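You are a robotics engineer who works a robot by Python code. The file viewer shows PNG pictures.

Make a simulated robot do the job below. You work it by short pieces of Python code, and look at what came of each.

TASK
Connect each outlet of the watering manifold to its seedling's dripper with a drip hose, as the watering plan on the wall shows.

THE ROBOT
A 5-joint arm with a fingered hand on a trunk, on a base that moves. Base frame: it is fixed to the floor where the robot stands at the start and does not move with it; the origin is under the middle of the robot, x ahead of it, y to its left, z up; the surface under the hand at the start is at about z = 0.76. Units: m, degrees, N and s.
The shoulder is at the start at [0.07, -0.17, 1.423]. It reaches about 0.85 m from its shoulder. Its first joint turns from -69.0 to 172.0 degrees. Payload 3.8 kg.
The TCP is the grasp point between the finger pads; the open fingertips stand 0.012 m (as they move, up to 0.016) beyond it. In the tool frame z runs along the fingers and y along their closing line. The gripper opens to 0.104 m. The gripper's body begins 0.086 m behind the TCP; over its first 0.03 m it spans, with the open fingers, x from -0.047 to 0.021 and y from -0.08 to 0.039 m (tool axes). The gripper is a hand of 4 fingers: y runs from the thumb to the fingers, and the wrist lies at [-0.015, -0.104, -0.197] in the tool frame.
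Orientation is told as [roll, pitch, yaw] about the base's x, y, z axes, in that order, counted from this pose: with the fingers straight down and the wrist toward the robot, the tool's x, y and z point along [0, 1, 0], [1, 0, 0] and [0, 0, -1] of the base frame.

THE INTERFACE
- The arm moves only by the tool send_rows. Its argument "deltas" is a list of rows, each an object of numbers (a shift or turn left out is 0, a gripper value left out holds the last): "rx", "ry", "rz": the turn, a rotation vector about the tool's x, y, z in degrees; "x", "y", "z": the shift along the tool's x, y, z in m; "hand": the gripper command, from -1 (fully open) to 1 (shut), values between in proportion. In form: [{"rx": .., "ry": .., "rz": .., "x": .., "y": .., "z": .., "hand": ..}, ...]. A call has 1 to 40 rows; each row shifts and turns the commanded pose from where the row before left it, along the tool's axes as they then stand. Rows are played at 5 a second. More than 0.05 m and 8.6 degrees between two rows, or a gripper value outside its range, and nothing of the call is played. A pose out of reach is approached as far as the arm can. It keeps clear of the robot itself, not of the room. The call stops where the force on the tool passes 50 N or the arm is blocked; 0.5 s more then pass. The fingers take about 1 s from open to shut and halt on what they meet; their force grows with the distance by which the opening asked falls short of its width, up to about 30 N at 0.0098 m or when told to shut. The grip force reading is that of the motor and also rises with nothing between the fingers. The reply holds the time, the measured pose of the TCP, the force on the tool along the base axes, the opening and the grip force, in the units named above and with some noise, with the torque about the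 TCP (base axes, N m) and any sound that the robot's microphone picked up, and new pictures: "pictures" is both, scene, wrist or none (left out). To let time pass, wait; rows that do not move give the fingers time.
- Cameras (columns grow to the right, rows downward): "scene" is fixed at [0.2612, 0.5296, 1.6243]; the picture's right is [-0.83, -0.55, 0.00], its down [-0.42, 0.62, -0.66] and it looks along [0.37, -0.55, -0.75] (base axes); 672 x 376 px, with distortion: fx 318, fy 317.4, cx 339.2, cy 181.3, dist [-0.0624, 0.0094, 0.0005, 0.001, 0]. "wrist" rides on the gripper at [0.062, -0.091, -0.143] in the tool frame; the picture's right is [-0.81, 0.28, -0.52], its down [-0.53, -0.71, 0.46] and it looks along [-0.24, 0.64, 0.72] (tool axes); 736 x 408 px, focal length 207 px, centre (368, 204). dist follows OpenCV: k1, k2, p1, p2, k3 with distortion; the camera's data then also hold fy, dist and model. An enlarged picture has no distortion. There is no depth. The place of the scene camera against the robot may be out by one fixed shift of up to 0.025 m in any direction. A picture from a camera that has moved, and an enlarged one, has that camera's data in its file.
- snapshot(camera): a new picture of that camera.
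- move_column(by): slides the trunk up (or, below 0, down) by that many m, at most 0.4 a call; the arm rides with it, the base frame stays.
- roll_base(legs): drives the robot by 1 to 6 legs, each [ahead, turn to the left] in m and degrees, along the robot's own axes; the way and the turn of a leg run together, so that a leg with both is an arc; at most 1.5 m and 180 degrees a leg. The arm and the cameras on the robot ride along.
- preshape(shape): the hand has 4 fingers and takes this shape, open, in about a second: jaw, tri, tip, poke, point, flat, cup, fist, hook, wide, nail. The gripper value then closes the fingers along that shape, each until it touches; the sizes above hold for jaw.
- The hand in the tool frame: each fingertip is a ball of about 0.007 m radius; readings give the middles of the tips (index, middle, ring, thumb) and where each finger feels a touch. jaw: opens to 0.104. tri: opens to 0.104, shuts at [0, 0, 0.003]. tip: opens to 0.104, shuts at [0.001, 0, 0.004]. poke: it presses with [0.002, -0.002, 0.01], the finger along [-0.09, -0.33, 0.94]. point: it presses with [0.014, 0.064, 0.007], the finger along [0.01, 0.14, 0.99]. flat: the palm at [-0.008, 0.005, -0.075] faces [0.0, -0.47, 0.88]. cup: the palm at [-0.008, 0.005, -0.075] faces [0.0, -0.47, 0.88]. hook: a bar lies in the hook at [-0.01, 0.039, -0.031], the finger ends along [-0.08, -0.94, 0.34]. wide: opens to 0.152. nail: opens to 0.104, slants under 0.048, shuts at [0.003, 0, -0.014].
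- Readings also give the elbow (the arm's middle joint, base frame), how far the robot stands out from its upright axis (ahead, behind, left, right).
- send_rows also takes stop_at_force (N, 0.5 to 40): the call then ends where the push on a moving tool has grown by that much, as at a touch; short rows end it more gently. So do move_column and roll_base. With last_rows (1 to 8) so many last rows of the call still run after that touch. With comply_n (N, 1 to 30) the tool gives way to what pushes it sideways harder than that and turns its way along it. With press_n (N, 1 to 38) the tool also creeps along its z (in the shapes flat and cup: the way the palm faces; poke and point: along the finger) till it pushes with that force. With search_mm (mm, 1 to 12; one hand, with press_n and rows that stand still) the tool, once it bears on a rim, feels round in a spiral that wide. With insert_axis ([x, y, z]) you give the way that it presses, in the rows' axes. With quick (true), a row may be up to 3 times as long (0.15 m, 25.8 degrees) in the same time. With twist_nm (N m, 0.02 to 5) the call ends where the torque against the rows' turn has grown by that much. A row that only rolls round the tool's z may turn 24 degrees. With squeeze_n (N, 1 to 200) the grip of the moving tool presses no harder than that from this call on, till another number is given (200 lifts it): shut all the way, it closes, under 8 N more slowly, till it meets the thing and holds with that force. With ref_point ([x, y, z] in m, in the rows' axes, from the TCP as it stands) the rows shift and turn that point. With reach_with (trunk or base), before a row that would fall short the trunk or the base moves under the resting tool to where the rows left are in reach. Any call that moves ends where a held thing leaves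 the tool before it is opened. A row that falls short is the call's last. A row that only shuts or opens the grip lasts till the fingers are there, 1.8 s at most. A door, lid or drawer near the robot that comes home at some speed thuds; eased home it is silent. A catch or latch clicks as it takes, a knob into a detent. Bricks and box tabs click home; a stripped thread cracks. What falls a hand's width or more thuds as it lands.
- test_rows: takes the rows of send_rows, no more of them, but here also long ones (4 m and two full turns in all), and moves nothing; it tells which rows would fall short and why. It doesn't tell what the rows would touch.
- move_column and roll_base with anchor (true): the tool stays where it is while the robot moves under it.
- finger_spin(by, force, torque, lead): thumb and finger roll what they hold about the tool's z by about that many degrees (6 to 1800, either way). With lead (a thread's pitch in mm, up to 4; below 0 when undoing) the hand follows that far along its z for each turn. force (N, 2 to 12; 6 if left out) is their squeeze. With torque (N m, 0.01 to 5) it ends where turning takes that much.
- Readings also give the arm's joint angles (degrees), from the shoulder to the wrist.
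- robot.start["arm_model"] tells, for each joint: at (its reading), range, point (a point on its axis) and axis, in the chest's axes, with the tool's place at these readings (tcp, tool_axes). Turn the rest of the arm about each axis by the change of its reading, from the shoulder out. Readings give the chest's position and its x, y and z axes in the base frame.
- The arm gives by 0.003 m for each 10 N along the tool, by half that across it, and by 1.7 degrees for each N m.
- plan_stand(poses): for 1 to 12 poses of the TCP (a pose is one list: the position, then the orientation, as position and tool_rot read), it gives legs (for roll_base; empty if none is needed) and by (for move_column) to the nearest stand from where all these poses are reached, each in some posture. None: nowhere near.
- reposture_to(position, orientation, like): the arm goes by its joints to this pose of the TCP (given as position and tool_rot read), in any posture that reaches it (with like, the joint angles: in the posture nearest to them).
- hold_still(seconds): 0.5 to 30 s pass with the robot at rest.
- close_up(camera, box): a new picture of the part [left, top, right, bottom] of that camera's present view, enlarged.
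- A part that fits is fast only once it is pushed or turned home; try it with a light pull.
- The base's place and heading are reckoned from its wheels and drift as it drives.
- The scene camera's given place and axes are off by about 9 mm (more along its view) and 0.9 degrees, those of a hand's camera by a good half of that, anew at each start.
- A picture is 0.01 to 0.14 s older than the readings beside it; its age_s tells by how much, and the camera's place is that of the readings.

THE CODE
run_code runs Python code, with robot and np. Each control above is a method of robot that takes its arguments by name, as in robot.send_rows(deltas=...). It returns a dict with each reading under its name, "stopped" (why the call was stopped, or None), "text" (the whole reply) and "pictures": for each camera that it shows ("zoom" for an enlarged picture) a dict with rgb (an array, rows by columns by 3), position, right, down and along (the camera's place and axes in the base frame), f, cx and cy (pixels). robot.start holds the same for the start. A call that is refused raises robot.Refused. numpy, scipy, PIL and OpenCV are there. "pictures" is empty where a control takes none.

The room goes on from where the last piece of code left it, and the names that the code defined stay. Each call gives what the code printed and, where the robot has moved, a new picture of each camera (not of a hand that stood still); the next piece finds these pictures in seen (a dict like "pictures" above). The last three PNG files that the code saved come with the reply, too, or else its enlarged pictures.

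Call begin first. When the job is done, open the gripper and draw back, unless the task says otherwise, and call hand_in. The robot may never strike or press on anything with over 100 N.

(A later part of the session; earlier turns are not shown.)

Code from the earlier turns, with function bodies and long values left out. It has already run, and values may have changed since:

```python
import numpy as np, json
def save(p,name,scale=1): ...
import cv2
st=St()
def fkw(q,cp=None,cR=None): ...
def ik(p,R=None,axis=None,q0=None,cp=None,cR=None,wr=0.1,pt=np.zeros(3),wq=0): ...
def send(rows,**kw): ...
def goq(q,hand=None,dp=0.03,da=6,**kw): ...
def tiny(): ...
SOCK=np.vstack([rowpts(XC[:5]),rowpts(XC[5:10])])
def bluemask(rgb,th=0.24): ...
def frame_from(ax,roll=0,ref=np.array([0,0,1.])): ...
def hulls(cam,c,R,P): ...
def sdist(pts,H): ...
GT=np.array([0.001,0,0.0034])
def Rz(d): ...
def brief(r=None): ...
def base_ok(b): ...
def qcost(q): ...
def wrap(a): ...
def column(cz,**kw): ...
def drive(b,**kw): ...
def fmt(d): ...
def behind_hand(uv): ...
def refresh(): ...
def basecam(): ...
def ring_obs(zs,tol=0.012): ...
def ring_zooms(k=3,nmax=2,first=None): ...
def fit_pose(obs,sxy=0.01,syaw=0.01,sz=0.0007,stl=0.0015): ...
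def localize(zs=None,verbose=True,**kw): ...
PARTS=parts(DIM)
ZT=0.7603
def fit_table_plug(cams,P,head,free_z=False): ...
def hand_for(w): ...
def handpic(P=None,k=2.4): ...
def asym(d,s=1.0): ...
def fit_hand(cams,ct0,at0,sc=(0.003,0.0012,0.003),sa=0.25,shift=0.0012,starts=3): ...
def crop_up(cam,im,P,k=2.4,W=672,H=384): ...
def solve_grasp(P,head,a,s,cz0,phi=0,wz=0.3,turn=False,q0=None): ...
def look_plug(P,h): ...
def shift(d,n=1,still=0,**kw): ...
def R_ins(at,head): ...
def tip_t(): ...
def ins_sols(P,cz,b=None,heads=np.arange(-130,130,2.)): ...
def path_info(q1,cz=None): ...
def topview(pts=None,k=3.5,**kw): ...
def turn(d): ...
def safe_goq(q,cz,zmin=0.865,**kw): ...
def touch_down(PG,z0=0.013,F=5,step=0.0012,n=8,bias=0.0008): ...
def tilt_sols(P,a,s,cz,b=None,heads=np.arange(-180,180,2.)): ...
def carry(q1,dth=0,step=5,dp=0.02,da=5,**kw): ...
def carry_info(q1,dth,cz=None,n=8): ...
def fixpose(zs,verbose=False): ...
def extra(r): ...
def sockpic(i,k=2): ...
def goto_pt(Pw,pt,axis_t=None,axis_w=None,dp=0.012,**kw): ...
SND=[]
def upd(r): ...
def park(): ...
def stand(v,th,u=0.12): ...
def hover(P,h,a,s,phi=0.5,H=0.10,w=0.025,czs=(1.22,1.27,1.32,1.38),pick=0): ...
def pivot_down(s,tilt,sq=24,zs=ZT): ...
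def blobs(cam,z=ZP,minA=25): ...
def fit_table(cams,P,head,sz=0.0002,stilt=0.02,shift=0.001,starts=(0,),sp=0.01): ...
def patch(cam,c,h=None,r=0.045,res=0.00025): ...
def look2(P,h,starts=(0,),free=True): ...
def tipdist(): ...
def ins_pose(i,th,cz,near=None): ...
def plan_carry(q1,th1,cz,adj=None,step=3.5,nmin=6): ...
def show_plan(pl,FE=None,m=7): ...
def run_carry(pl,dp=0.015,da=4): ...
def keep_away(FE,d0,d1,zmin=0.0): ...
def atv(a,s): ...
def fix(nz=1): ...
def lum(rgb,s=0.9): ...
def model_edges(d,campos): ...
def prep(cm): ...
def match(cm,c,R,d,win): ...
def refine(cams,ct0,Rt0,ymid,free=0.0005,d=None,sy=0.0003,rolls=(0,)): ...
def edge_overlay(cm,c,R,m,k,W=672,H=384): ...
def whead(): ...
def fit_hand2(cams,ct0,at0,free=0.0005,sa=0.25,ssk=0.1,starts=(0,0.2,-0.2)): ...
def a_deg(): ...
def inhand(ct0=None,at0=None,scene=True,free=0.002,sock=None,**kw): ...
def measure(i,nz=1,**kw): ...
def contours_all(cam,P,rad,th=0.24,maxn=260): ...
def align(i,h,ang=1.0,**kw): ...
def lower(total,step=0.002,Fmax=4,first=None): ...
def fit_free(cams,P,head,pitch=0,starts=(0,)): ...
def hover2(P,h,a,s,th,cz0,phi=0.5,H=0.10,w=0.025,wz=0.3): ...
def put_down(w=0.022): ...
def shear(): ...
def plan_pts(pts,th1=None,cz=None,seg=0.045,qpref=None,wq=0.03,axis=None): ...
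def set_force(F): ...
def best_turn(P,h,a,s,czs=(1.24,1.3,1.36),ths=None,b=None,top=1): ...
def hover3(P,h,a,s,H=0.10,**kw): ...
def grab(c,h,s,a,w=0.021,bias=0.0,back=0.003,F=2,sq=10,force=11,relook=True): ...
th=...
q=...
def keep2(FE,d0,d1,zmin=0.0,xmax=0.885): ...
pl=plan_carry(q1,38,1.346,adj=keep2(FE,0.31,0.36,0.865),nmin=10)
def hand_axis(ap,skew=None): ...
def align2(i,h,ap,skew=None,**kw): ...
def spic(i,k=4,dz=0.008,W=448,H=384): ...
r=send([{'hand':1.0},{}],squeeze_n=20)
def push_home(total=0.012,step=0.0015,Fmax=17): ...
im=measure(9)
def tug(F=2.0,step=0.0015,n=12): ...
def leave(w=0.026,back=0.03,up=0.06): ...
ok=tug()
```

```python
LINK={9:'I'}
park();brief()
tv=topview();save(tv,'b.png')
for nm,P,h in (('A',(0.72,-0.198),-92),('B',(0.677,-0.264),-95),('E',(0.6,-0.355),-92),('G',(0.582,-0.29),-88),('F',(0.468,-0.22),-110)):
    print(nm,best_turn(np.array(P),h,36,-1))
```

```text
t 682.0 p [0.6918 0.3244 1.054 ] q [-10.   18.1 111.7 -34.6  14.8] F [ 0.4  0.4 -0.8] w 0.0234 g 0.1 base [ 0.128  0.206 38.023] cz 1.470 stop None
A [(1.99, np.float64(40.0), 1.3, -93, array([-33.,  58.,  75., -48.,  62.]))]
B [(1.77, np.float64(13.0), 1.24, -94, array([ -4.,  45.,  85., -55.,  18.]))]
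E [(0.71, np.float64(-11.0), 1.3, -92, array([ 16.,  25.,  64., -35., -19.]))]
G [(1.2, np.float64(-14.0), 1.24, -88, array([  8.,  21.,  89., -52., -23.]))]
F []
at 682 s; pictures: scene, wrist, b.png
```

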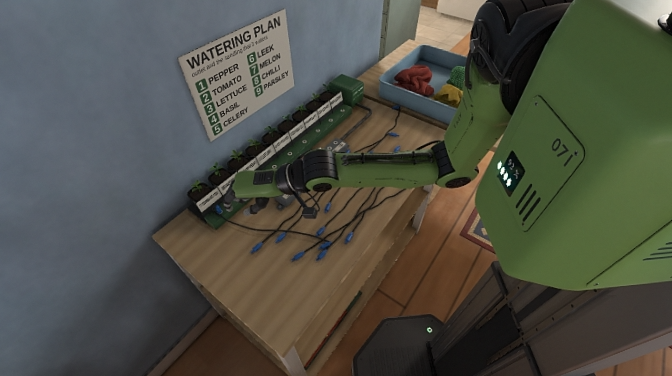

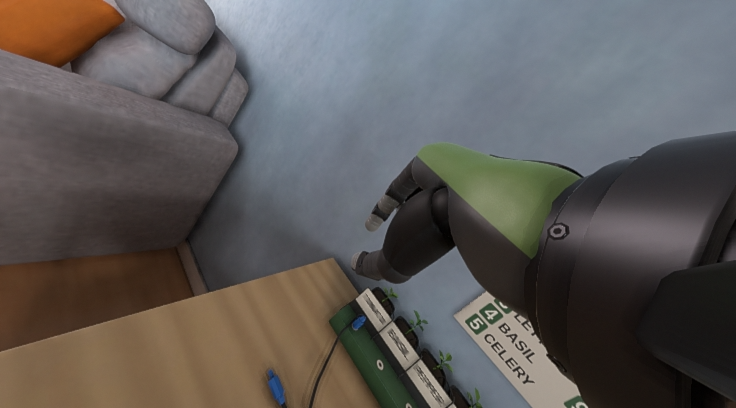

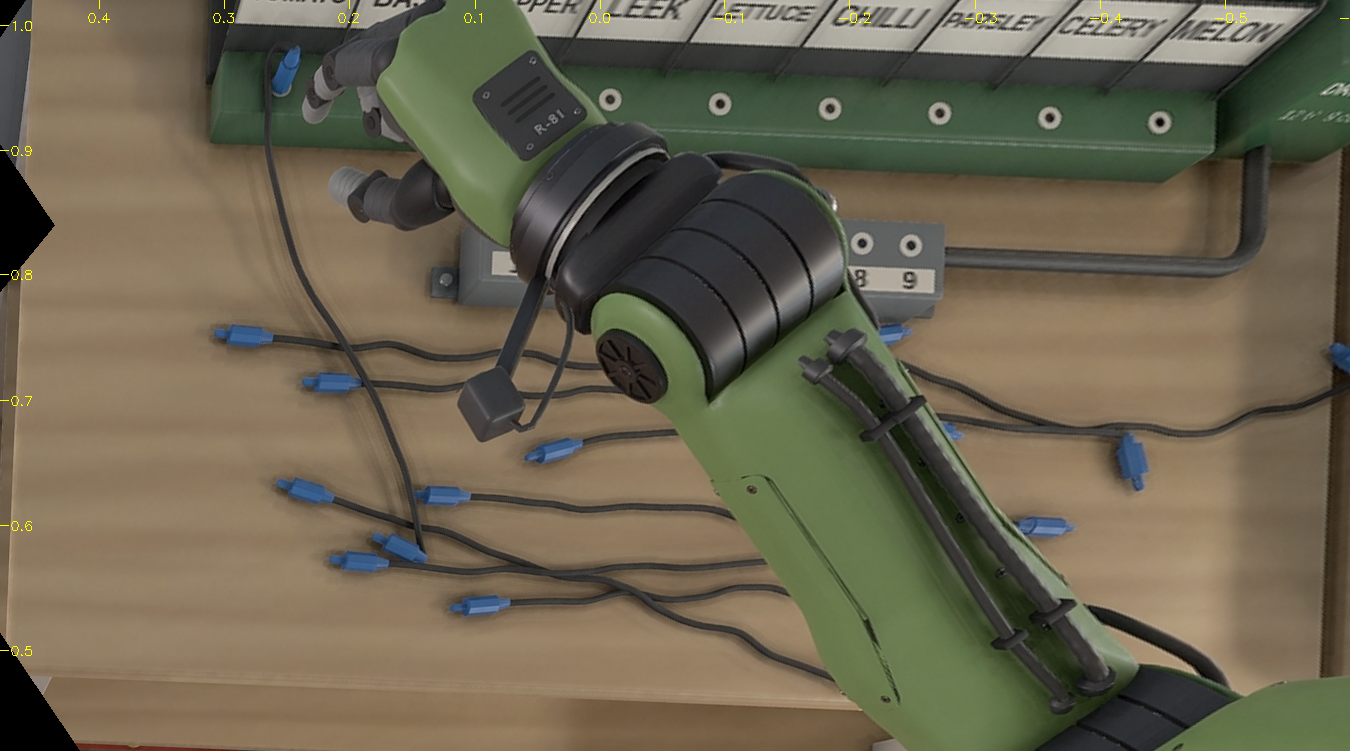

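```python
def ins_best(i,a,s,b,ths=np.arange(-30,75,5.),czs=(1.22,1.26,1.3,1.34),wmax=66,wmin=-40,wpref=None):
    sv=(st.at.copy(),st.ct.copy());st.at=atv(a,s);st.ct=np.array([0,0,0.004]);out=[]
    try:
        for th in ths:
            for cz in czs:
                for q,w in ins_sols(SOCK[i],cz,np.r_[b[:2],th]):
                    if w>wmax or w<wmin or q[1]<-10 or q[2]<28 or q[2]>120 or q[0]<-50: continue
                    out.append((round(float(qcost(q)+(0 if wpref is None else ((w-wpref)/15)**2)),2),th,cz,round(w),q.round()))
    finally: st.at,st.ct=sv
    out.sort(key=lambda o:o[0]);return out[0] if out else None
P=np.array([0.468,-0.22])
for u in (0.12,0.06,0.0):
    for v in (0.22,0.15):
        b=stand(v,0,u)
        print(u,v,best_turn(P,-110,36,-1,czs=(1.2,1.26,1.32,1.38,1.44),b=b,ths=np.arange(-70,60,4.)),ins_best(10,34,-1,b))
tiny()
```

```text
0.12 0.22 [] (0.02, np.float64(25.0), 1.22, 49, array([ 24.,  21.,  66., -30.,  89.]))
0.12 0.15 [] (0.02, np.float64(30.0), 1.22, 54, array([ 24.,  21.,  65., -29.,  89.]))
0.06 0.22 [(5.04, np.float64(14.0), 1.2, -109, array([-34.,  62., 117., -82.,  58.]))] (0.35, np.float64(30.0), 1.22, 47, array([ 33.,  26.,  48., -22.,  92.]))
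0.06 0.15 [(17.21, np.float64(42.0), 1.32, -121, array([-47.,  48.,  99., -82.,  88.]))] (0.38, np.float64(40.0), 1.22, 51, array([ 27.,  32.,  51., -23., 100.]))
0.0 0.22 [(3.28, np.float64(38.0), 1.32, -113, array([-45.,  55.,  86., -64.,  80.]))] (1.84, np.float64(50.0), 1.22, 42, array([ 29.,  45.,  29., -12., 112.]))
0.0 0.15 [(2.97, np.float64(46.0), 1.32, -111, array([-50.,  53.,  93., -71.,  87.]))] (2.14, np.float64(60.0), 1.22, 46, array([ 21.,  51.,  30., -12., 122.]))
at 682 s; pictures: t.png
```

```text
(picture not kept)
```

```python
for s in (-1,1):
    for a in (0,15,30,45):
        print(s,a,best_turn(P,-110,a,s,czs=(1.2,1.26,1.32,1.38,1.44),ths=np.arange(-70,70,4.)))
for i in (10,11,12,13): print(i,ins_best(i,34,-1,st.base))
tiny()
```

```text
-1 0 [(0.66, np.float64(14.0), 1.44, -110, array([-29.,  36.,  68., -12.,  60.]))]
-1 15 [(1.6, np.float64(-10.0), 1.32, -109, array([-13.,  26., 100., -54.,  17.]))]
-1 30 []
-1 45 []
1 0 []
1 15 []
1 30 []
1 45 []
10 (0.02, np.float64(25.0), 1.22, 49, array([ 24.,  20.,  66., -29.,  88.]))
11 (0.02, np.float64(20.0), 1.22, 43, array([ 24.,  21.,  65., -29.,  90.]))
12 (0.05, np.float64(15.0), 1.22, 37, array([ 26.,  22.,  62., -28.,  90.]))
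13 (0.15, np.float64(10.0), 1.22, 30, array([ 30.,  23.,  55., -25.,  90.]))
at 682 s; pictures: t.png
```

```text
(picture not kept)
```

```python
hover3(P,-110,5,-1,czs=(1.3,1.34,1.38),ths=np.arange(-30,40,3.));brief()
c,h=look2(P,-110);save(st.pz,'a.png')
```

```text
(1.13, np.float64(9.0), 1.38, -111, array([-32.,  41.,  87., -31.,  58.]))
hover [0.128 0.206 9.005] [-32.   40.9  87.7 -32.2  58.7] 1.38 {'pos': 0.0, 'phi': 0.4344, 'skew': 0.1293, 'a': 5.3618, 'turn': 0.0}
t 689.4 p [ 0.4664 -0.2205  0.8714] q [-32.   40.8  87.4 -32.   58.6] F [-0.  -0.4 -0.3] w 0.0234 g 0.1 base [0.129 0.207 9.052] cz 1.480 stop None
plug [ 0.4664 -0.2191  0.765 ] head -107.8 pitch -2.7 inl 0.92
at 689 s; pictures: scene, wrist, a.png
```

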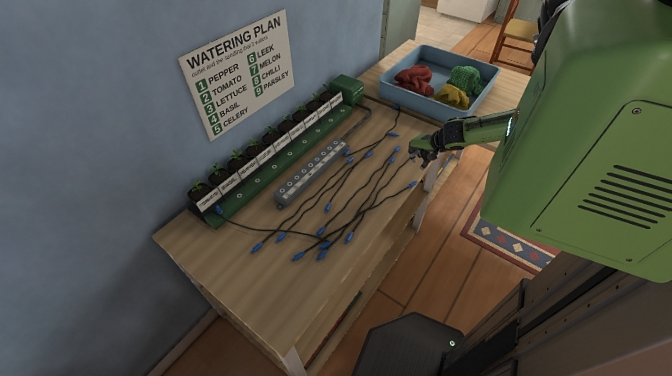

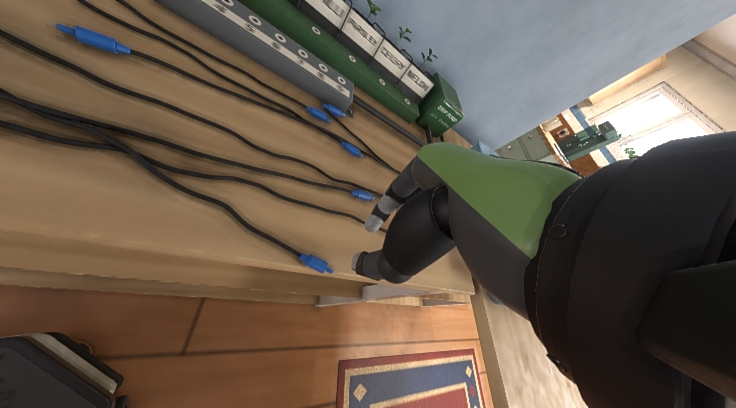

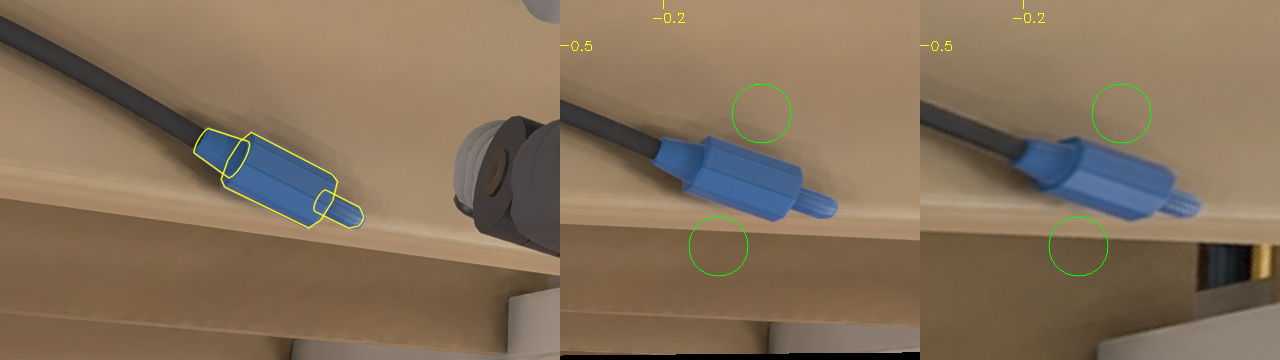

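```python
im=grab(c,h,-1,5,back=0.0,force=13);save(im,'a.png');brief()
```

```text
relook [-0.8 -0.5  1.6] -1.0 inl 0.74
down [ 0.7  0.  10.3] [0.2 0.4 2.7] [[0.0028, 0.0192, 0.0132], None, None, None]
closed 9.5 [0.8, 23.3, 0.5] [ 0.9 -0.3  3.1]
force 13.0 shear [0.8, 23.3, 0.5]
inhand ct [1.9 0.2 6.4] a 6.7 skew 3.9 sh [-1.3  0.1 -0. ] inl 0.49 out 0.00 [488, 110] dist 23.3 g 13.3
t 700.0 p [ 0.4656 -0.2203  0.7854] q [-32.1  40.8  87.7 -32.2  58.7] F [ 0.   0.3 -0.2] w 0.0075 g 13.3 base [0.126 0.206 9.052] cz 1.394 stop None
at 700 s; pictures: scene, wrist, a.png
```

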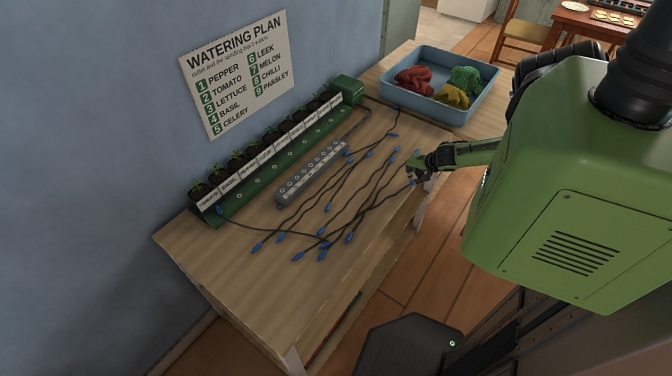

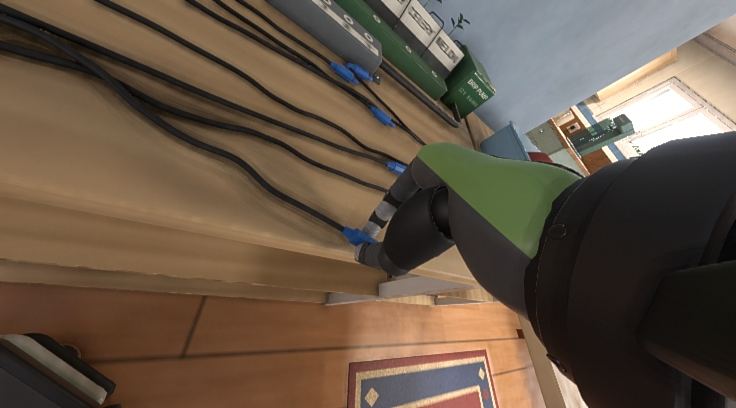

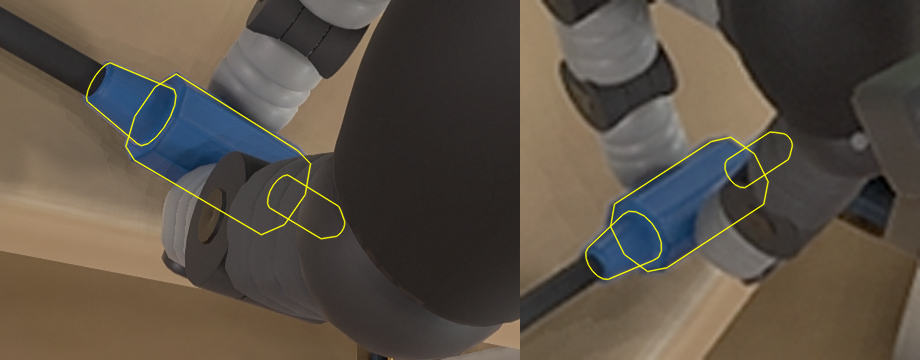

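```python
def move_to(Pd,hd,a,H=0.045,ths=None,FE=None):
    ths=st.base[2]+np.arange(-24,25,3.) if ths is None else ths
    cz0=st.cp[2]-((st.p+st.R@GT)[2]-ZT-0.009)
    o=best_turn(np.array(Pd),hd,a,st.s,czs=(cz0-0.06,cz0-0.03,cz0),ths=ths)
    print(o);_,th,cz,hh,q=o[0]
    q=min(tilt_sols(np.r_[Pd[:2],ZT+0.009],a,st.s,cz,np.r_[st.base[:2],th]),key=lambda o:abs(wrap(o[1]-hd)))[0]
    return q,th,cz
q,th,cz=move_to([0.645,-0.232],-90,5)
column(st.cp[2]+0.035)
pl=plan_carry(q,th,st.cp[2],nmin=5);show_plan(pl,np.array([0.627,0.235,0]))
```

```text
[]
Traceback (most recent call last):
  File "code104", line 8, in <module>
    q,th,cz=move_to([0.645,-0.232],-90,5)
            ~~~~~~~^^^^^^^^^^^^^^^^^^^^^^
  File "code104", line 5, in move_to
    print(o);_,th,cz,hh,q=o[0]
                          ~^^^
IndexError: list index out of range
at 700 s; pictures: none, as the robot has not moved
```

```python
for a in (5,15):
  for hd in (-100,-90,-80):
    print(a,hd,best_turn(np.array([0.645,-0.232]),hd,a,-1,czs=(1.22,1.26,1.3,1.34,1.38),ths=np.arange(-40,60,3.)))
tiny()
```

```text
5 -100 [(4.08, np.float64(-37.0), 1.22, -103, array([ 38., -10.,  57., -59., -22.]))]
5 -90 [(6.07, np.float64(44.0), 1.38, -84, array([-38.,  50.,  40.,  16.,  75.]))]
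5 -80 [(3.12, np.float64(38.0), 1.34, -78, array([-45.,  58.,  55.,  13.,  75.]))]
15 -100 [(0.61, np.float64(-19.0), 1.3, -100, array([ 26.,   6.,  62., -48., -15.]))]
15 -90 [(2.66, np.float64(-34.0), 1.22, -92, array([ 34.,  -8.,  63., -59., -35.]))]
15 -80 [(2.84, np.float64(29.0), 1.3, -80, array([-47.,  67.,  77., -12.,  72.]))]
at 700 s; pictures: t.png
```

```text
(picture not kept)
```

```python
def pose_for(Pd,hd,a,czs=(1.22,1.26,1.3,1.34,1.38),ths=None,s=None):
    s=st.s if s is None else s
    o=best_turn(np.array(Pd),hd,a,s,czs=czs,ths=ths);print(o);_,th,cz,hh,q=o[0]
    q=min(tilt_sols(np.r_[Pd[:2],ZT+0.009],a,s,cz,np.r_[st.base[:2],th]),key=lambda o:abs(wrap(o[1]-hd)))[0]
    return q,th,cz
def plan_carry2(q1,th1,cz1,adj=None,step=3.5,nmin=6):
    """also interpolates the trunk height"""
    dth=th1-st.base[2];n=max(nmin,int(np.ceil(abs(dth)/step)));out=[];q0=st.q.copy();cz0=st.cp[2]
    for k in range(n+1):
        t=k/n;q=q0+(q1-q0)*t;cR=Rz(dth*t)@st.cR;cp=np.r_[st.cp[:2],cz0+(cz1-cz0)*t];p,R=fkw(q,cp,cR)
        if adj is not None and 0<k<n:
            p2=adj(p.copy(),t)
            if np.linalg.norm(p2-p)>1e-4: q,e=ik(p2,R=R,q0=q,cp=cp,cR=cR,wr=0.03,wq=0.004);p,R=fkw(q,cp,cR)
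        out.append((q,st.base[2]+dth*t,p,R,cp[2]))
    return out
def show2(pl,FE=None,m=8): show_plan([x[:4] for x in pl],FE,m)
def run_carry2(pl,dp=0.015,da=4,mon=True):
    n=len(pl)-1
    for k in range(n+1):
        q=(pl[k][0]+pl[k+1][0])/2 if k<n else pl[n][0]
        if k<n and pl[k+1][4]-st.cp[2]>0.002: column(pl[k+1][4])
        r=goq(q,dp=dp,da=da)
        if r['stopped']: raise RuntimeError(r['stopped'])
        if mon and (tipdist()<19.5 or np.linalg.norm(st.F)>6): raise RuntimeError('grip/force %s %s k=%d'%(shear(),st.F,k))
        if k<n:
            d=pl[k+1][1]-st.base[2]
            if abs(d)>1 or (k==n-1 and abs(d)>0.3):
                turn(d)
                if st.r['stopped']: raise RuntimeError(st.r['stopped'])
            if pl[k+1][4]-st.cp[2]<-0.002: column(pl[k+1][4])
def line_adj(p0,p1,zmin=None):
    def adj(p,t):
        p=p0+(p1-p0)*t
        if zmin: p[2]=max(p[2],zmin)
        return p
    return adj
q,th,cz=pose_for([0.645,-0.232],-98,15,ths=np.arange(-30,10,2.))
column(st.cp[2]+0.035)
p1=fkw(q,np.r_[st.cp[:2],cz+0.05],Rz(th-st.base[2])@st.cR)[0]
pl=plan_carry2(q,th,cz+0.05,adj=line_adj(st.p.copy(),p1));show2(pl,np.array([0.627,0.235,0]))
run_carry2(pl);print(shear());put_down();column(st.cp[2]+0.09)
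c,h=look2(np.array([0.645,-0.232]),-98,starts=(0,15,-15));save(st.pz,'a.png')
```

```text
[(0.7, np.float64(-22.0), 1.3, -98, array([ 28.,   4.,  59., -47., -19.]))]
path [[0.47, -0.22, 0.82], [0.49, -0.22, 0.82], [0.53, -0.22, 0.82], [0.55, -0.23, 0.82], [0.57, -0.23, 0.82], [0.59, -0.23, 0.82], [0.63, -0.23, 0.82], [0.65, -0.23, 0.82]] low 0.808 maxx 0.693 [0.48, 0.48, 0.47, 0.47, 0.47, 0.47, 0.47, 0.47]
[1.2, 22.4, 1.1]
put h 10.4
plug [ 0.6445 -0.2429  0.7656] head -84.7 pitch -1.9 inl 0.83
at 735 s; pictures: scene, wrist, a.png
```

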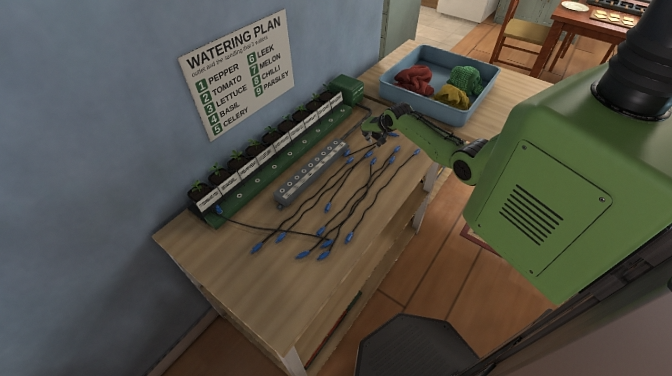

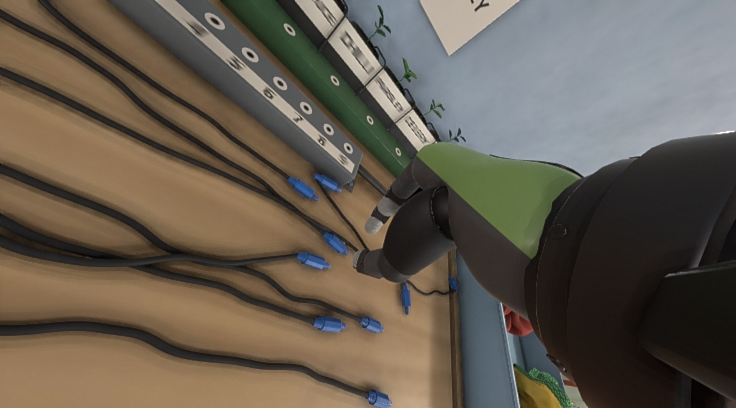

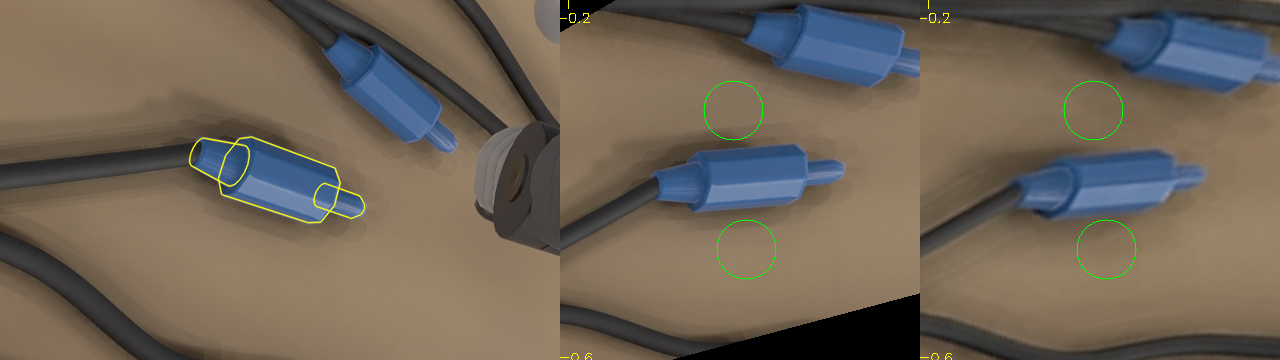

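```python
hover3(c,h,37,-1,czs=(1.22,1.26,1.3,1.34));brief()
c,h=look2(c,h);save(st.pz,'a.png')
```

```text
(1.25, np.float64(1.0), 1.22, -84, array([  2.,  33.,  94., -56.,  -7.]))
hover [0.128 0.205 0.961] [  2.8  32.6  93.8 -57.1  -6.8] 1.22 {'pos': 0.0, 'phi': 0.5048, 'skew': -0.1074, 'a': 36.7461, 'turn': 0.0}
t 743.1 p [ 0.6437 -0.242   0.8721] q [  2.8  32.4  93.  -56.2  -6.9] F [ 0.4 -0.  -0.3] w 0.0236 g 0.1 base [0.128 0.206 0.92 ] cz 1.325 stop None
plug [ 0.6422 -0.2419  0.7656] head -85.0 pitch -0.7 inl 0.79
at 743 s; pictures: scene, wrist, a.png
```

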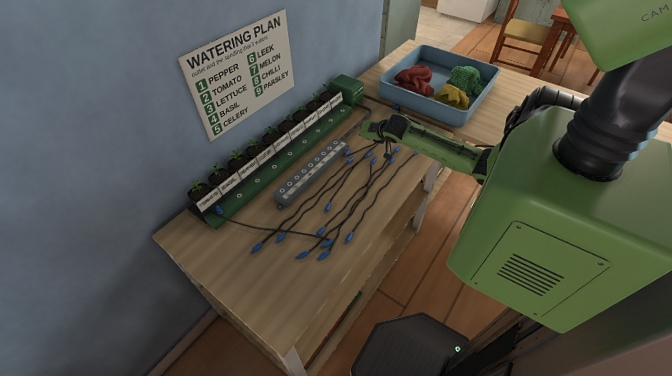

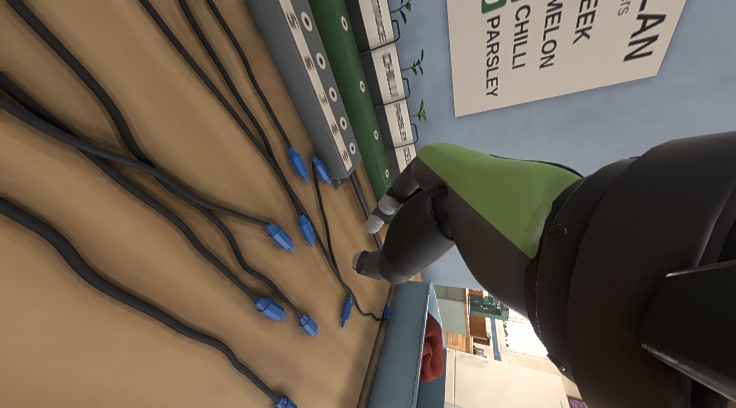

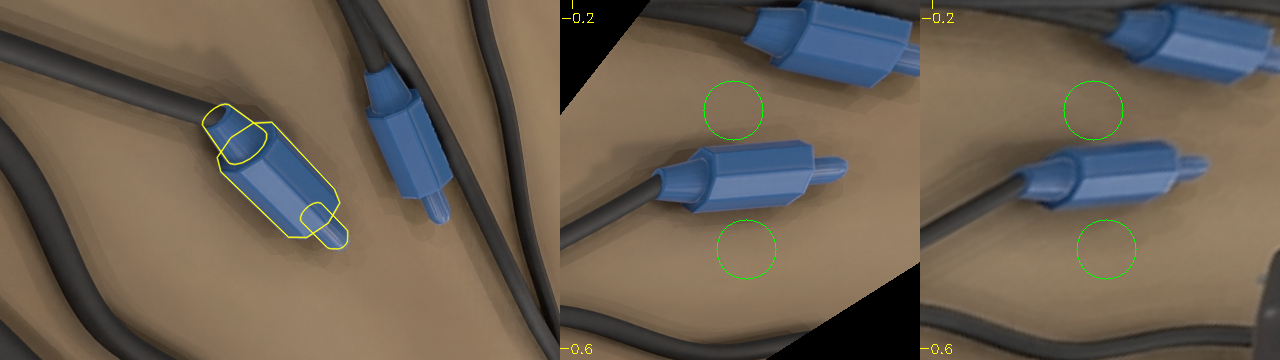

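```python
tiny()
```

```text
at 743 s; pictures: t.png
```

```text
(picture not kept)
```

```python
_contours_all=contours_all
st.sel=None
def contours_all(cam,P,rad,th=0.24,maxn=260):
    if st.sel is None: return _contours_all(cam,P,rad,th,maxn)
    m=bluemask(cam['rgb'],th);n,lab,stt,cen=cv2.connectedComponentsWithStats(m)
    ppm=cam['f']/((P-cam['position'])@cam['along'])*1e-3;H=hulls(cam,st.sel[0],st.sel[1],PARTS);out=[];big=ppm*30>100
    for i in range(1,n):
        if stt[i,4]<(12 if big else 4): continue
        cs,_=cv2.findContours((lab==i).astype(np.uint8),cv2.RETR_EXTERNAL,cv2.CHAIN_APPROX_NONE)
        k=max(cs,key=len)[:,0,:]+0.5;d=sdist(k,H)/ppm
        if d.min()>(1.0 if big else 2.5): continue
        if np.percentile(d,80)>6.5 and d.min()>-2: continue
        k=k[d<6.5];out.append(k)
        if len(k)<30 and not big: out+= [k,k]
    if not out: return np.zeros((0,2))
    c=np.vstack(out);Hh,W=m.shape;c=c[(c[:,0]>2)&(c[:,0]<W-2)&(c[:,1]>2)&(c[:,1]<Hh-2)]
    return c[::max(1,len(c)//maxn)]
_fit_hand2=fit_hand2
def fit_hand2(cams,ct0,at0,**kw):
    st.sel=(st.p+st.R@ct0,st.R@frame_from(at0,0,np.array([0,1.,0])))
    try: return _fit_hand2(cams,ct0,at0,**kw)
    finally: st.sel=None
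im=grab(c,h,-1,37,back=0.003,force=12);save(im,'a.png');brief()
```

```text
relook [ 4.2 -4.9  7.7] -15.1 inl 0.02
down [ 0.2 -0.6  7.4] [0.  0.1 2.4] [[0.0028, 0.0185, 0.0123], None, None, None]
closed 10.0 [1.7, 22.9, -0.4] [ 1.  -0.1  2.9]
force 11.7 shear [1.0, 22.8, 1.3]
inhand ct [ 3.9  0.1 -2.2] a -8.3 skew 5.0 sh [ 7.  -9.7  0.3] inl 0.05 out 0.03 [303, 81] dist 22.8 g 12.0
t 755.7 p [ 0.6467 -0.2486  0.7837] q [  2.1  32.3  94.4 -57.   -6.7] F [-0.1 -0.1 -0.3] w 0.0097 g 12.0 base [0.127 0.206 0.92 ] cz 1.234 stop None
at 756 s; pictures: scene, wrist, a.png
```

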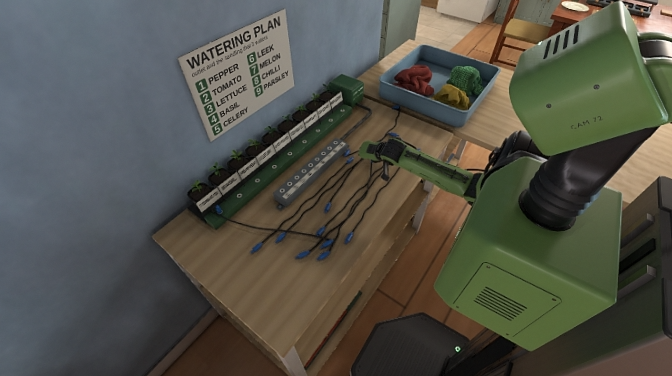

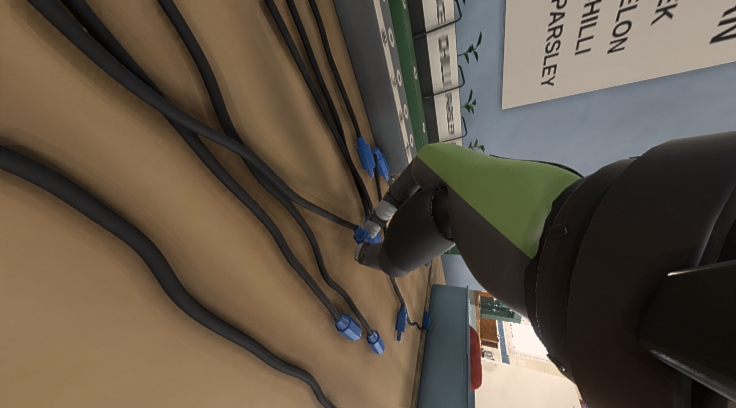

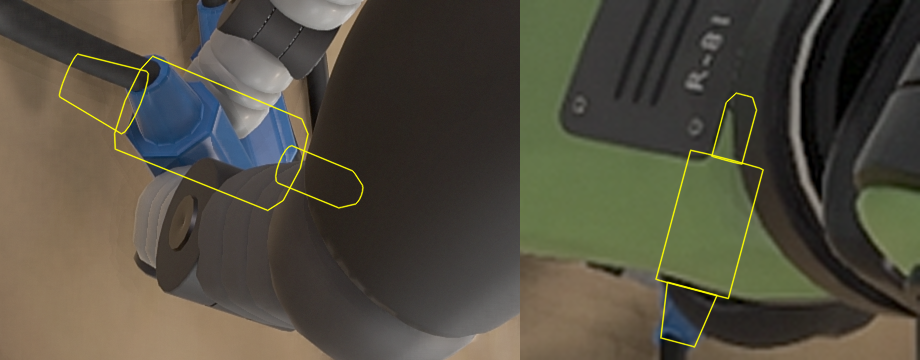

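```python
refresh();st.ct=np.array([-0.001,0,0.006]);st.at=atv(35,-1)
def ins_q(i,th,cz):
    return min(ins_sols(SOCK[i],cz,np.r_[st.base[:2],th]),key=lambda o:qcost(o[0]))
q1,w=ins_q(10,25,1.23);print(q1,w)
column(st.cp[2]+0.03)
FE=np.array([0.627,0.235,0.767])
pl=plan_carry2(q1,25,1.23+0.065,adj=keep2(FE,0.46,0.30,0.85),nmin=10);show2(pl,FE,m=11)
print([ (R@st.at).round(2).tolist() for q,t,p,R,cz in pl])
run_carry2(pl);refresh();brief();print(shear())
im=measure(10);save(im,'a.png')
```

```text
[ 24.674   19.8509  64.2094 -29.0302  87.4628] 49.41927847624348
path [[0.64, -0.24, 0.81], [0.68, -0.21, 0.85], [0.72, -0.18, 0.85], [0.75, -0.16, 0.85], [0.79, -0.12, 0.85], [0.83, -0.09, 0.85], [0.87, -0.04, 0.85], [0.88, 0.01, 0.85], [0.88, 0.07, 0.86], [0.9, 0.12, 0.87], [0.92, 0.18, 0.89]] low 0.804 maxx 0.927 [0.47, 0.44, 0.43, 0.41, 0.4, 0.38, 0.36, 0.34, 0.31, 0.3, 0.3]
[[0.1, -1.0, 0.02], [0.02, -1.0, -0.08], [-0.03, -0.98, -0.21], [-0.06, -0.94, -0.34], [-0.07, -0.87, -0.49], [-0.07, -0.78, -0.62], [-0.06, -0.66, -0.75], [-0.04, -0.52, -0.86], [-0.02, -0.35, -0.94], [-0.01, -0.18, -0.98], [-0.0, 0.0, -1.0]]
t 784.1 p [0.9206 0.1797 0.8872] q [ 24.6  19.8  64.2 -29.   87.3] F [ 0.2  0.  -0.3] w 0.0083 g 12.0 base [ 0.127  0.204 25.039] cz 1.294 stop None
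[1.4, 23.2, 0.9]
fix [14, 15] [-0.7  1.4 -0.3] [0.03 0.   0.06] res 0.17
inhand ct [-0.2 -0.1  6.4] a 33.3 skew -0.5 sh [ 0.   0.5 -0.1] inl 0.27 out 0.00 [443, 148] dist 23.2 g 12.1
tip-sock mm [-1.   3.5 62.7] tilt [-1.6 -1. ] F [ 0.1  0.2 -0.2] w 50
at 785 s; pictures: scene, wrist, a.png
```

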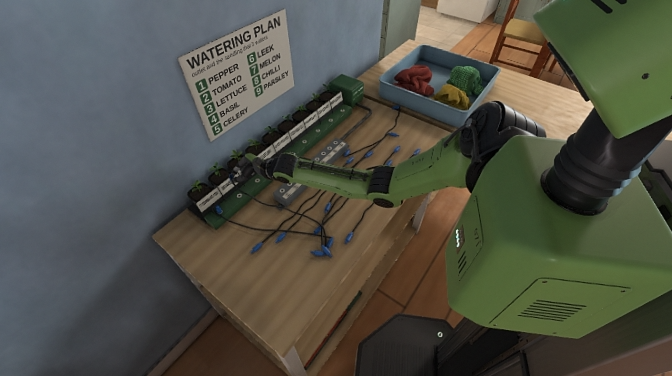

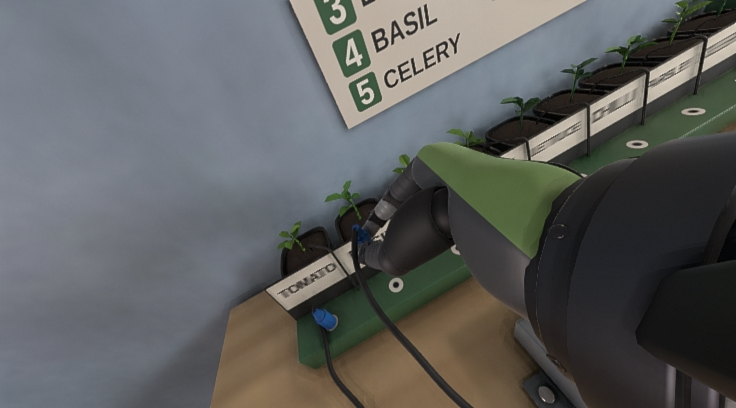

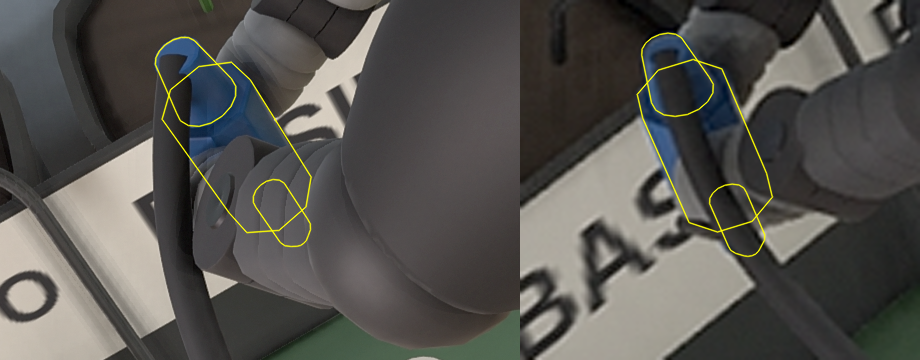

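```python
def approach(i,ap=None,hs=(0.025,0.007),skew=0):
    for hh in hs:
        a=ap if ap else max(a_deg(),32 if st.s<0 else 24)
        h0=(st.p+st.R@tip_t()-SOCK[i])[2]
        align2(i,h0,a,skew=skew);column(st.cp[2]-(h0-hh))
        im=measure(i)
    print(shear());return im
im=approach(10);save(im,'a.png');save(np.hstack([spic(10),sockpic(10,1)]),'b.png')
```

```text
fix [13, 14, 15] [-1.   1.6 -0.4] [0.02 0.   0.11] res 0.11
inhand ct [ 0.4 -0.1  6.2] a 36.0 skew 1.2 sh [-0.2  0.5 -0.1] inl 0.36 out 0.00 [439, 150] dist 23.2 g 11.8
tip-sock mm [ 0.7  0.9 25.9] tilt [2.6 1.3] F [ 0.3 -0.5 -0.1] w 49
fix [13, 14, 15] [-0.8  2.2 -0.2] [-0.08  0.    0.12] res 0.16
inhand ct [ 0.4 -0.1  6.2] a 36.1 skew 1.2 sh [-0.3  0.7 -0.2] inl 0.39 out 0.00 [432, 143] dist 23.2 g 12.2
tip-sock mm [-0.8  0.2  8.2] tilt [ 1.1 -0.7] F [0.2 0.1 0.1] w 49
[1.4, 23.2, 0.9]
at 789 s; pictures: scene, wrist, a.png, b.png
```

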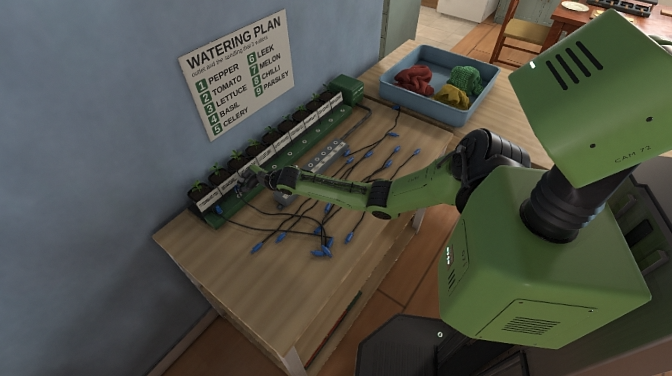

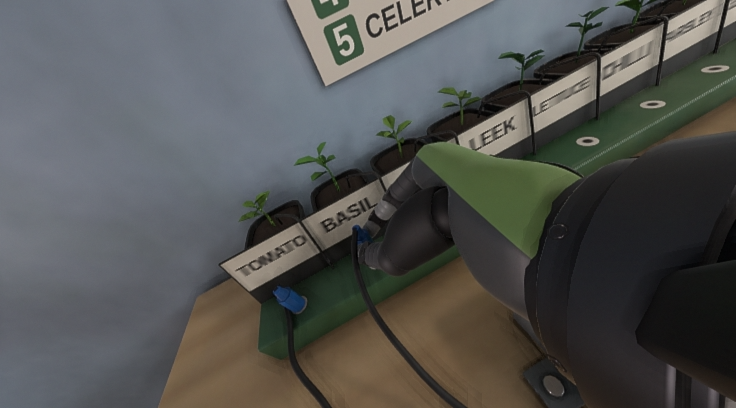

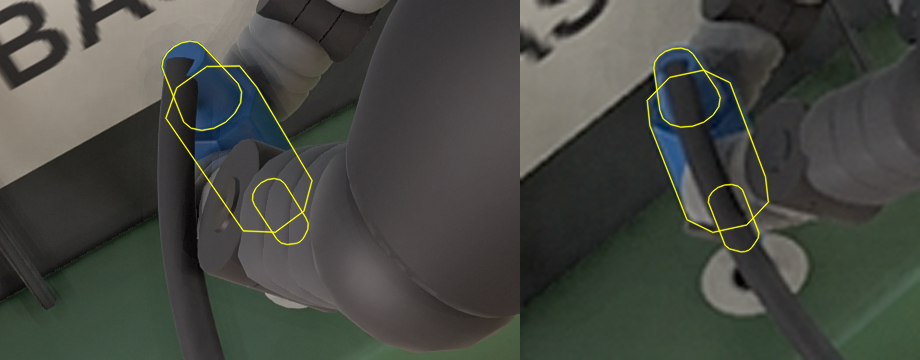

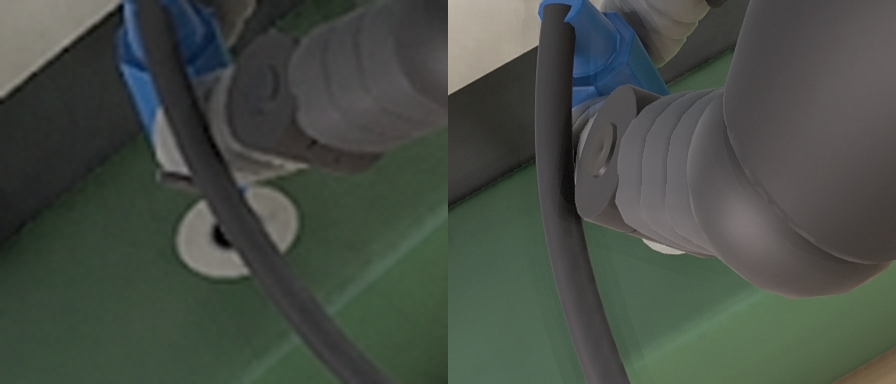

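```python
def lower2(total,step=0.0015,Fmax=4,first=None):
    d=0;log=[]
    while d<total-1e-6:
        s=first if (first and d==0) else step
        upd(robot.move_column(by=-s));d+=s;refresh();log.append('%.1f:%s/%.1f'%(d*1e3,st.F.round(1).tolist(),tipdist()))
        if st.F[2]>Fmax or tipdist()<19: break
    print(' '.join(log),'g',st.r['gripper_force']);return d
lower2(0.0155,0.0015,4,first=0.005)
im=measure(10);save(im,'a.png');print(shear(),st.r['touch'])
```

```text
5.0:[-0.4, -0.1, -0.1]/23.2 6.5:[0.1, 0.1, -0.0]/23.2 8.0:[0.2, 0.2, -0.4]/23.2 9.5:[-0.5, 0.3, 0.8]/23.7 11.0:[0.1, 0.3, 2.2]/22.9 12.5:[0.4, -0.3, 3.6]/22.6 14.0:[0.3, 0.4, 3.4]/22.6 15.5:[0.9, -0.8, 4.0]/22.6 g 26.6
fix [13, 14, 15] [-0.2  1.  -0.2] [-0.06  0.    0.07] res 0.35
inhand ct [ 0.6 -0.6  6.3] a 37.4 skew 2.3 sh [-0.   0.6 -0.1] inl 0.31 out 0.00 [424, 146] dist 22.6 g 26.6
tip-sock mm [ 1.1  0.  -5.8] tilt [ 3.1 -0.5] F [ 0.7 -0.9  4.5] w 49
[1.8, 22.6, 1.0] [[0.0011, 0.0058, 0.0042], None, None, [0.0007, -0.0067, 0.0028]]
at 798 s; pictures: scene, wrist, a.png
```

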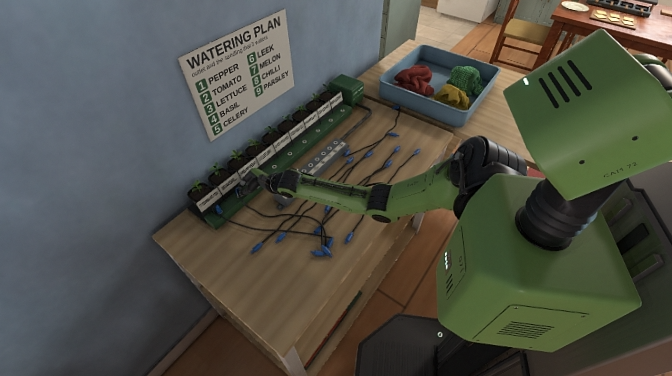

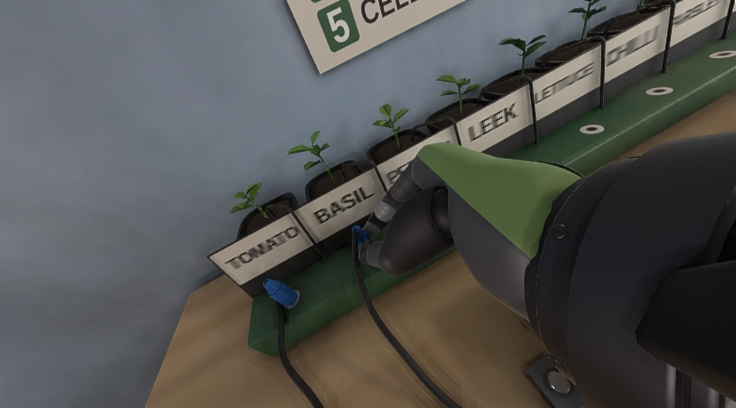

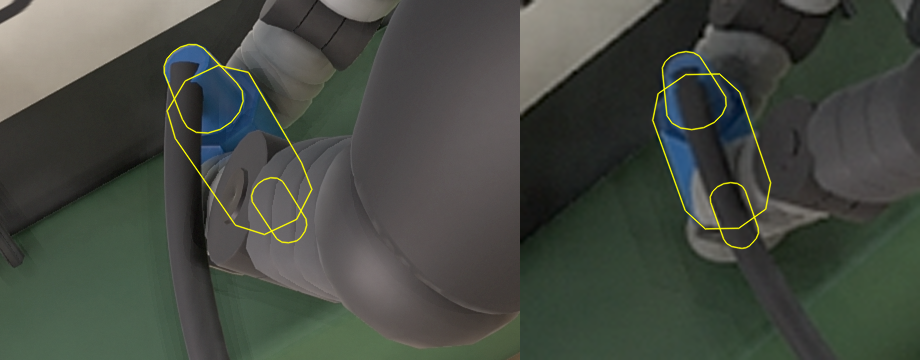

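```python
def finish(i,name,total=0.0135):
    ok=push_home(total)
    if not ok: print('NO SNAP');return False
    if not tug(): print('TUG FAILED');return False
    leave();st.used.add(i);LINK[i]=name;return True
print(finish(10,'F'))
save(np.hstack([spic(10,3),sockpic(10,1)]),'b.png')
```

```text
804.4 heard: snap
[(1.5, [0.5, -0.3, 5.8], np.float64(22.6)), (3.0, [0.6, -0.3, 7.3], np.float64(22.6)), (4.5, [0.5, -0.8, 7.8], np.float64(22.6)), (6.0, [0.3, -1.3, 9.2], np.float64(22.6)), (7.5, [0.4, -0.8, 10.2], np.float64(22.6)), (9.0, [1.5, -1.0, 7.6], np.float64(21.6))] [1.3, 21.6, 0.3] [[0.0015, 0.0061, 0.0042], None, None, [0.0008, -0.0082, 0.0038]]
tug [4.5, 3.1, 1.5, -0.5, -1.6, -3.7] 
F [ 0.1 -0.6  0.1]
True
at 817 s; pictures: scene, wrist, b.png
```

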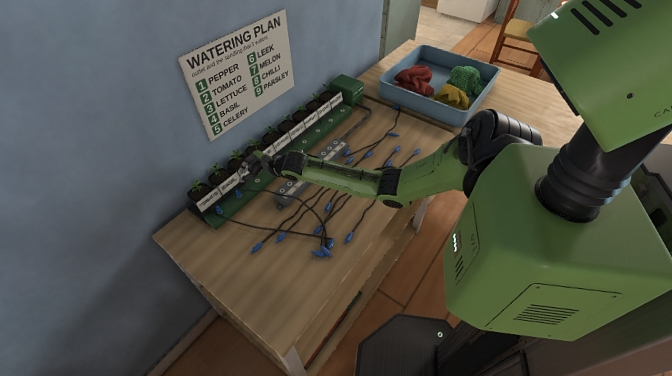

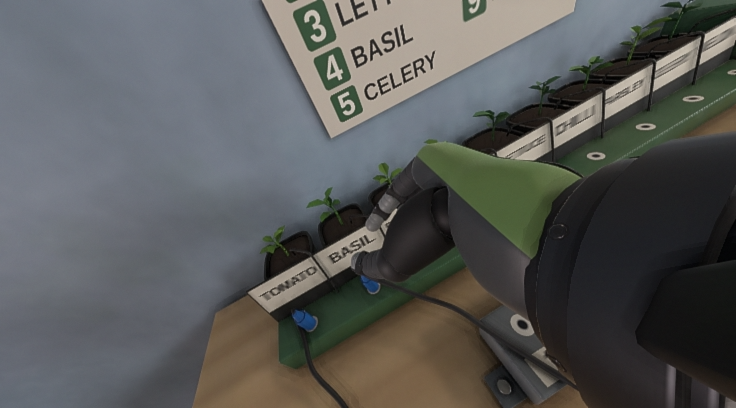

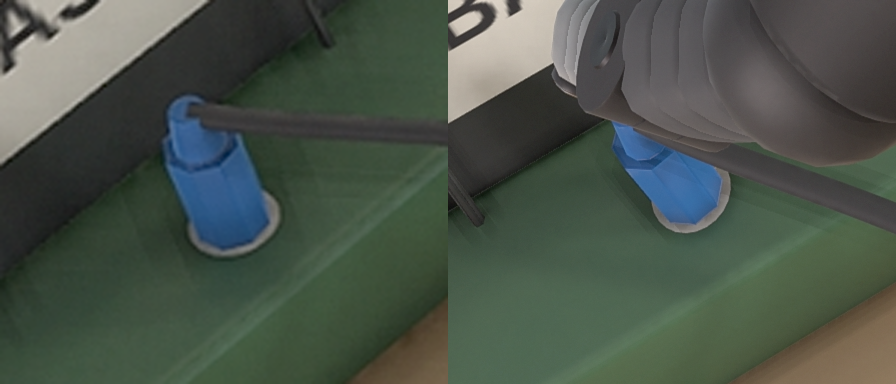

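```python
def retract(cz=1.42):
    column(max(cz,st.cp[2]))
retract()
P=np.array([0.60,-0.355]);hover3(P,-92,37,-1,czs=(1.22,1.26,1.3,1.34));brief()
c,h=look2(P,-92,starts=(0,15,-15));save(st.pz,'a.png');save(topview(),'b.png')
```

```text
(0.63, np.float64(-5.0), 1.3, -91, array([  9.,  31.,  67., -35., -10.]))
hover [ 0.128  0.206 -4.715] [  8.9  31.4  67.  -36.4  -9. ] 1.3 {'pos': 0.0, 'phi': 0.5061, 'skew': -0.1399, 'a': 36.6783, 'turn': 0.0}
t 827.3 p [ 0.5988 -0.3543  0.8728] q [  8.7  31.5  67.3 -36.5  -8.7] F [ 0.  -0.1 -0.5] w 0.02 g 0.0 base [ 0.127  0.205 -4.68 ] cz 1.401 stop None
plug [ 0.599  -0.3546  0.7656] head -92.6 pitch -1.0 inl 0.64
at 827 s; pictures: scene, wrist, a.png, b.png
```

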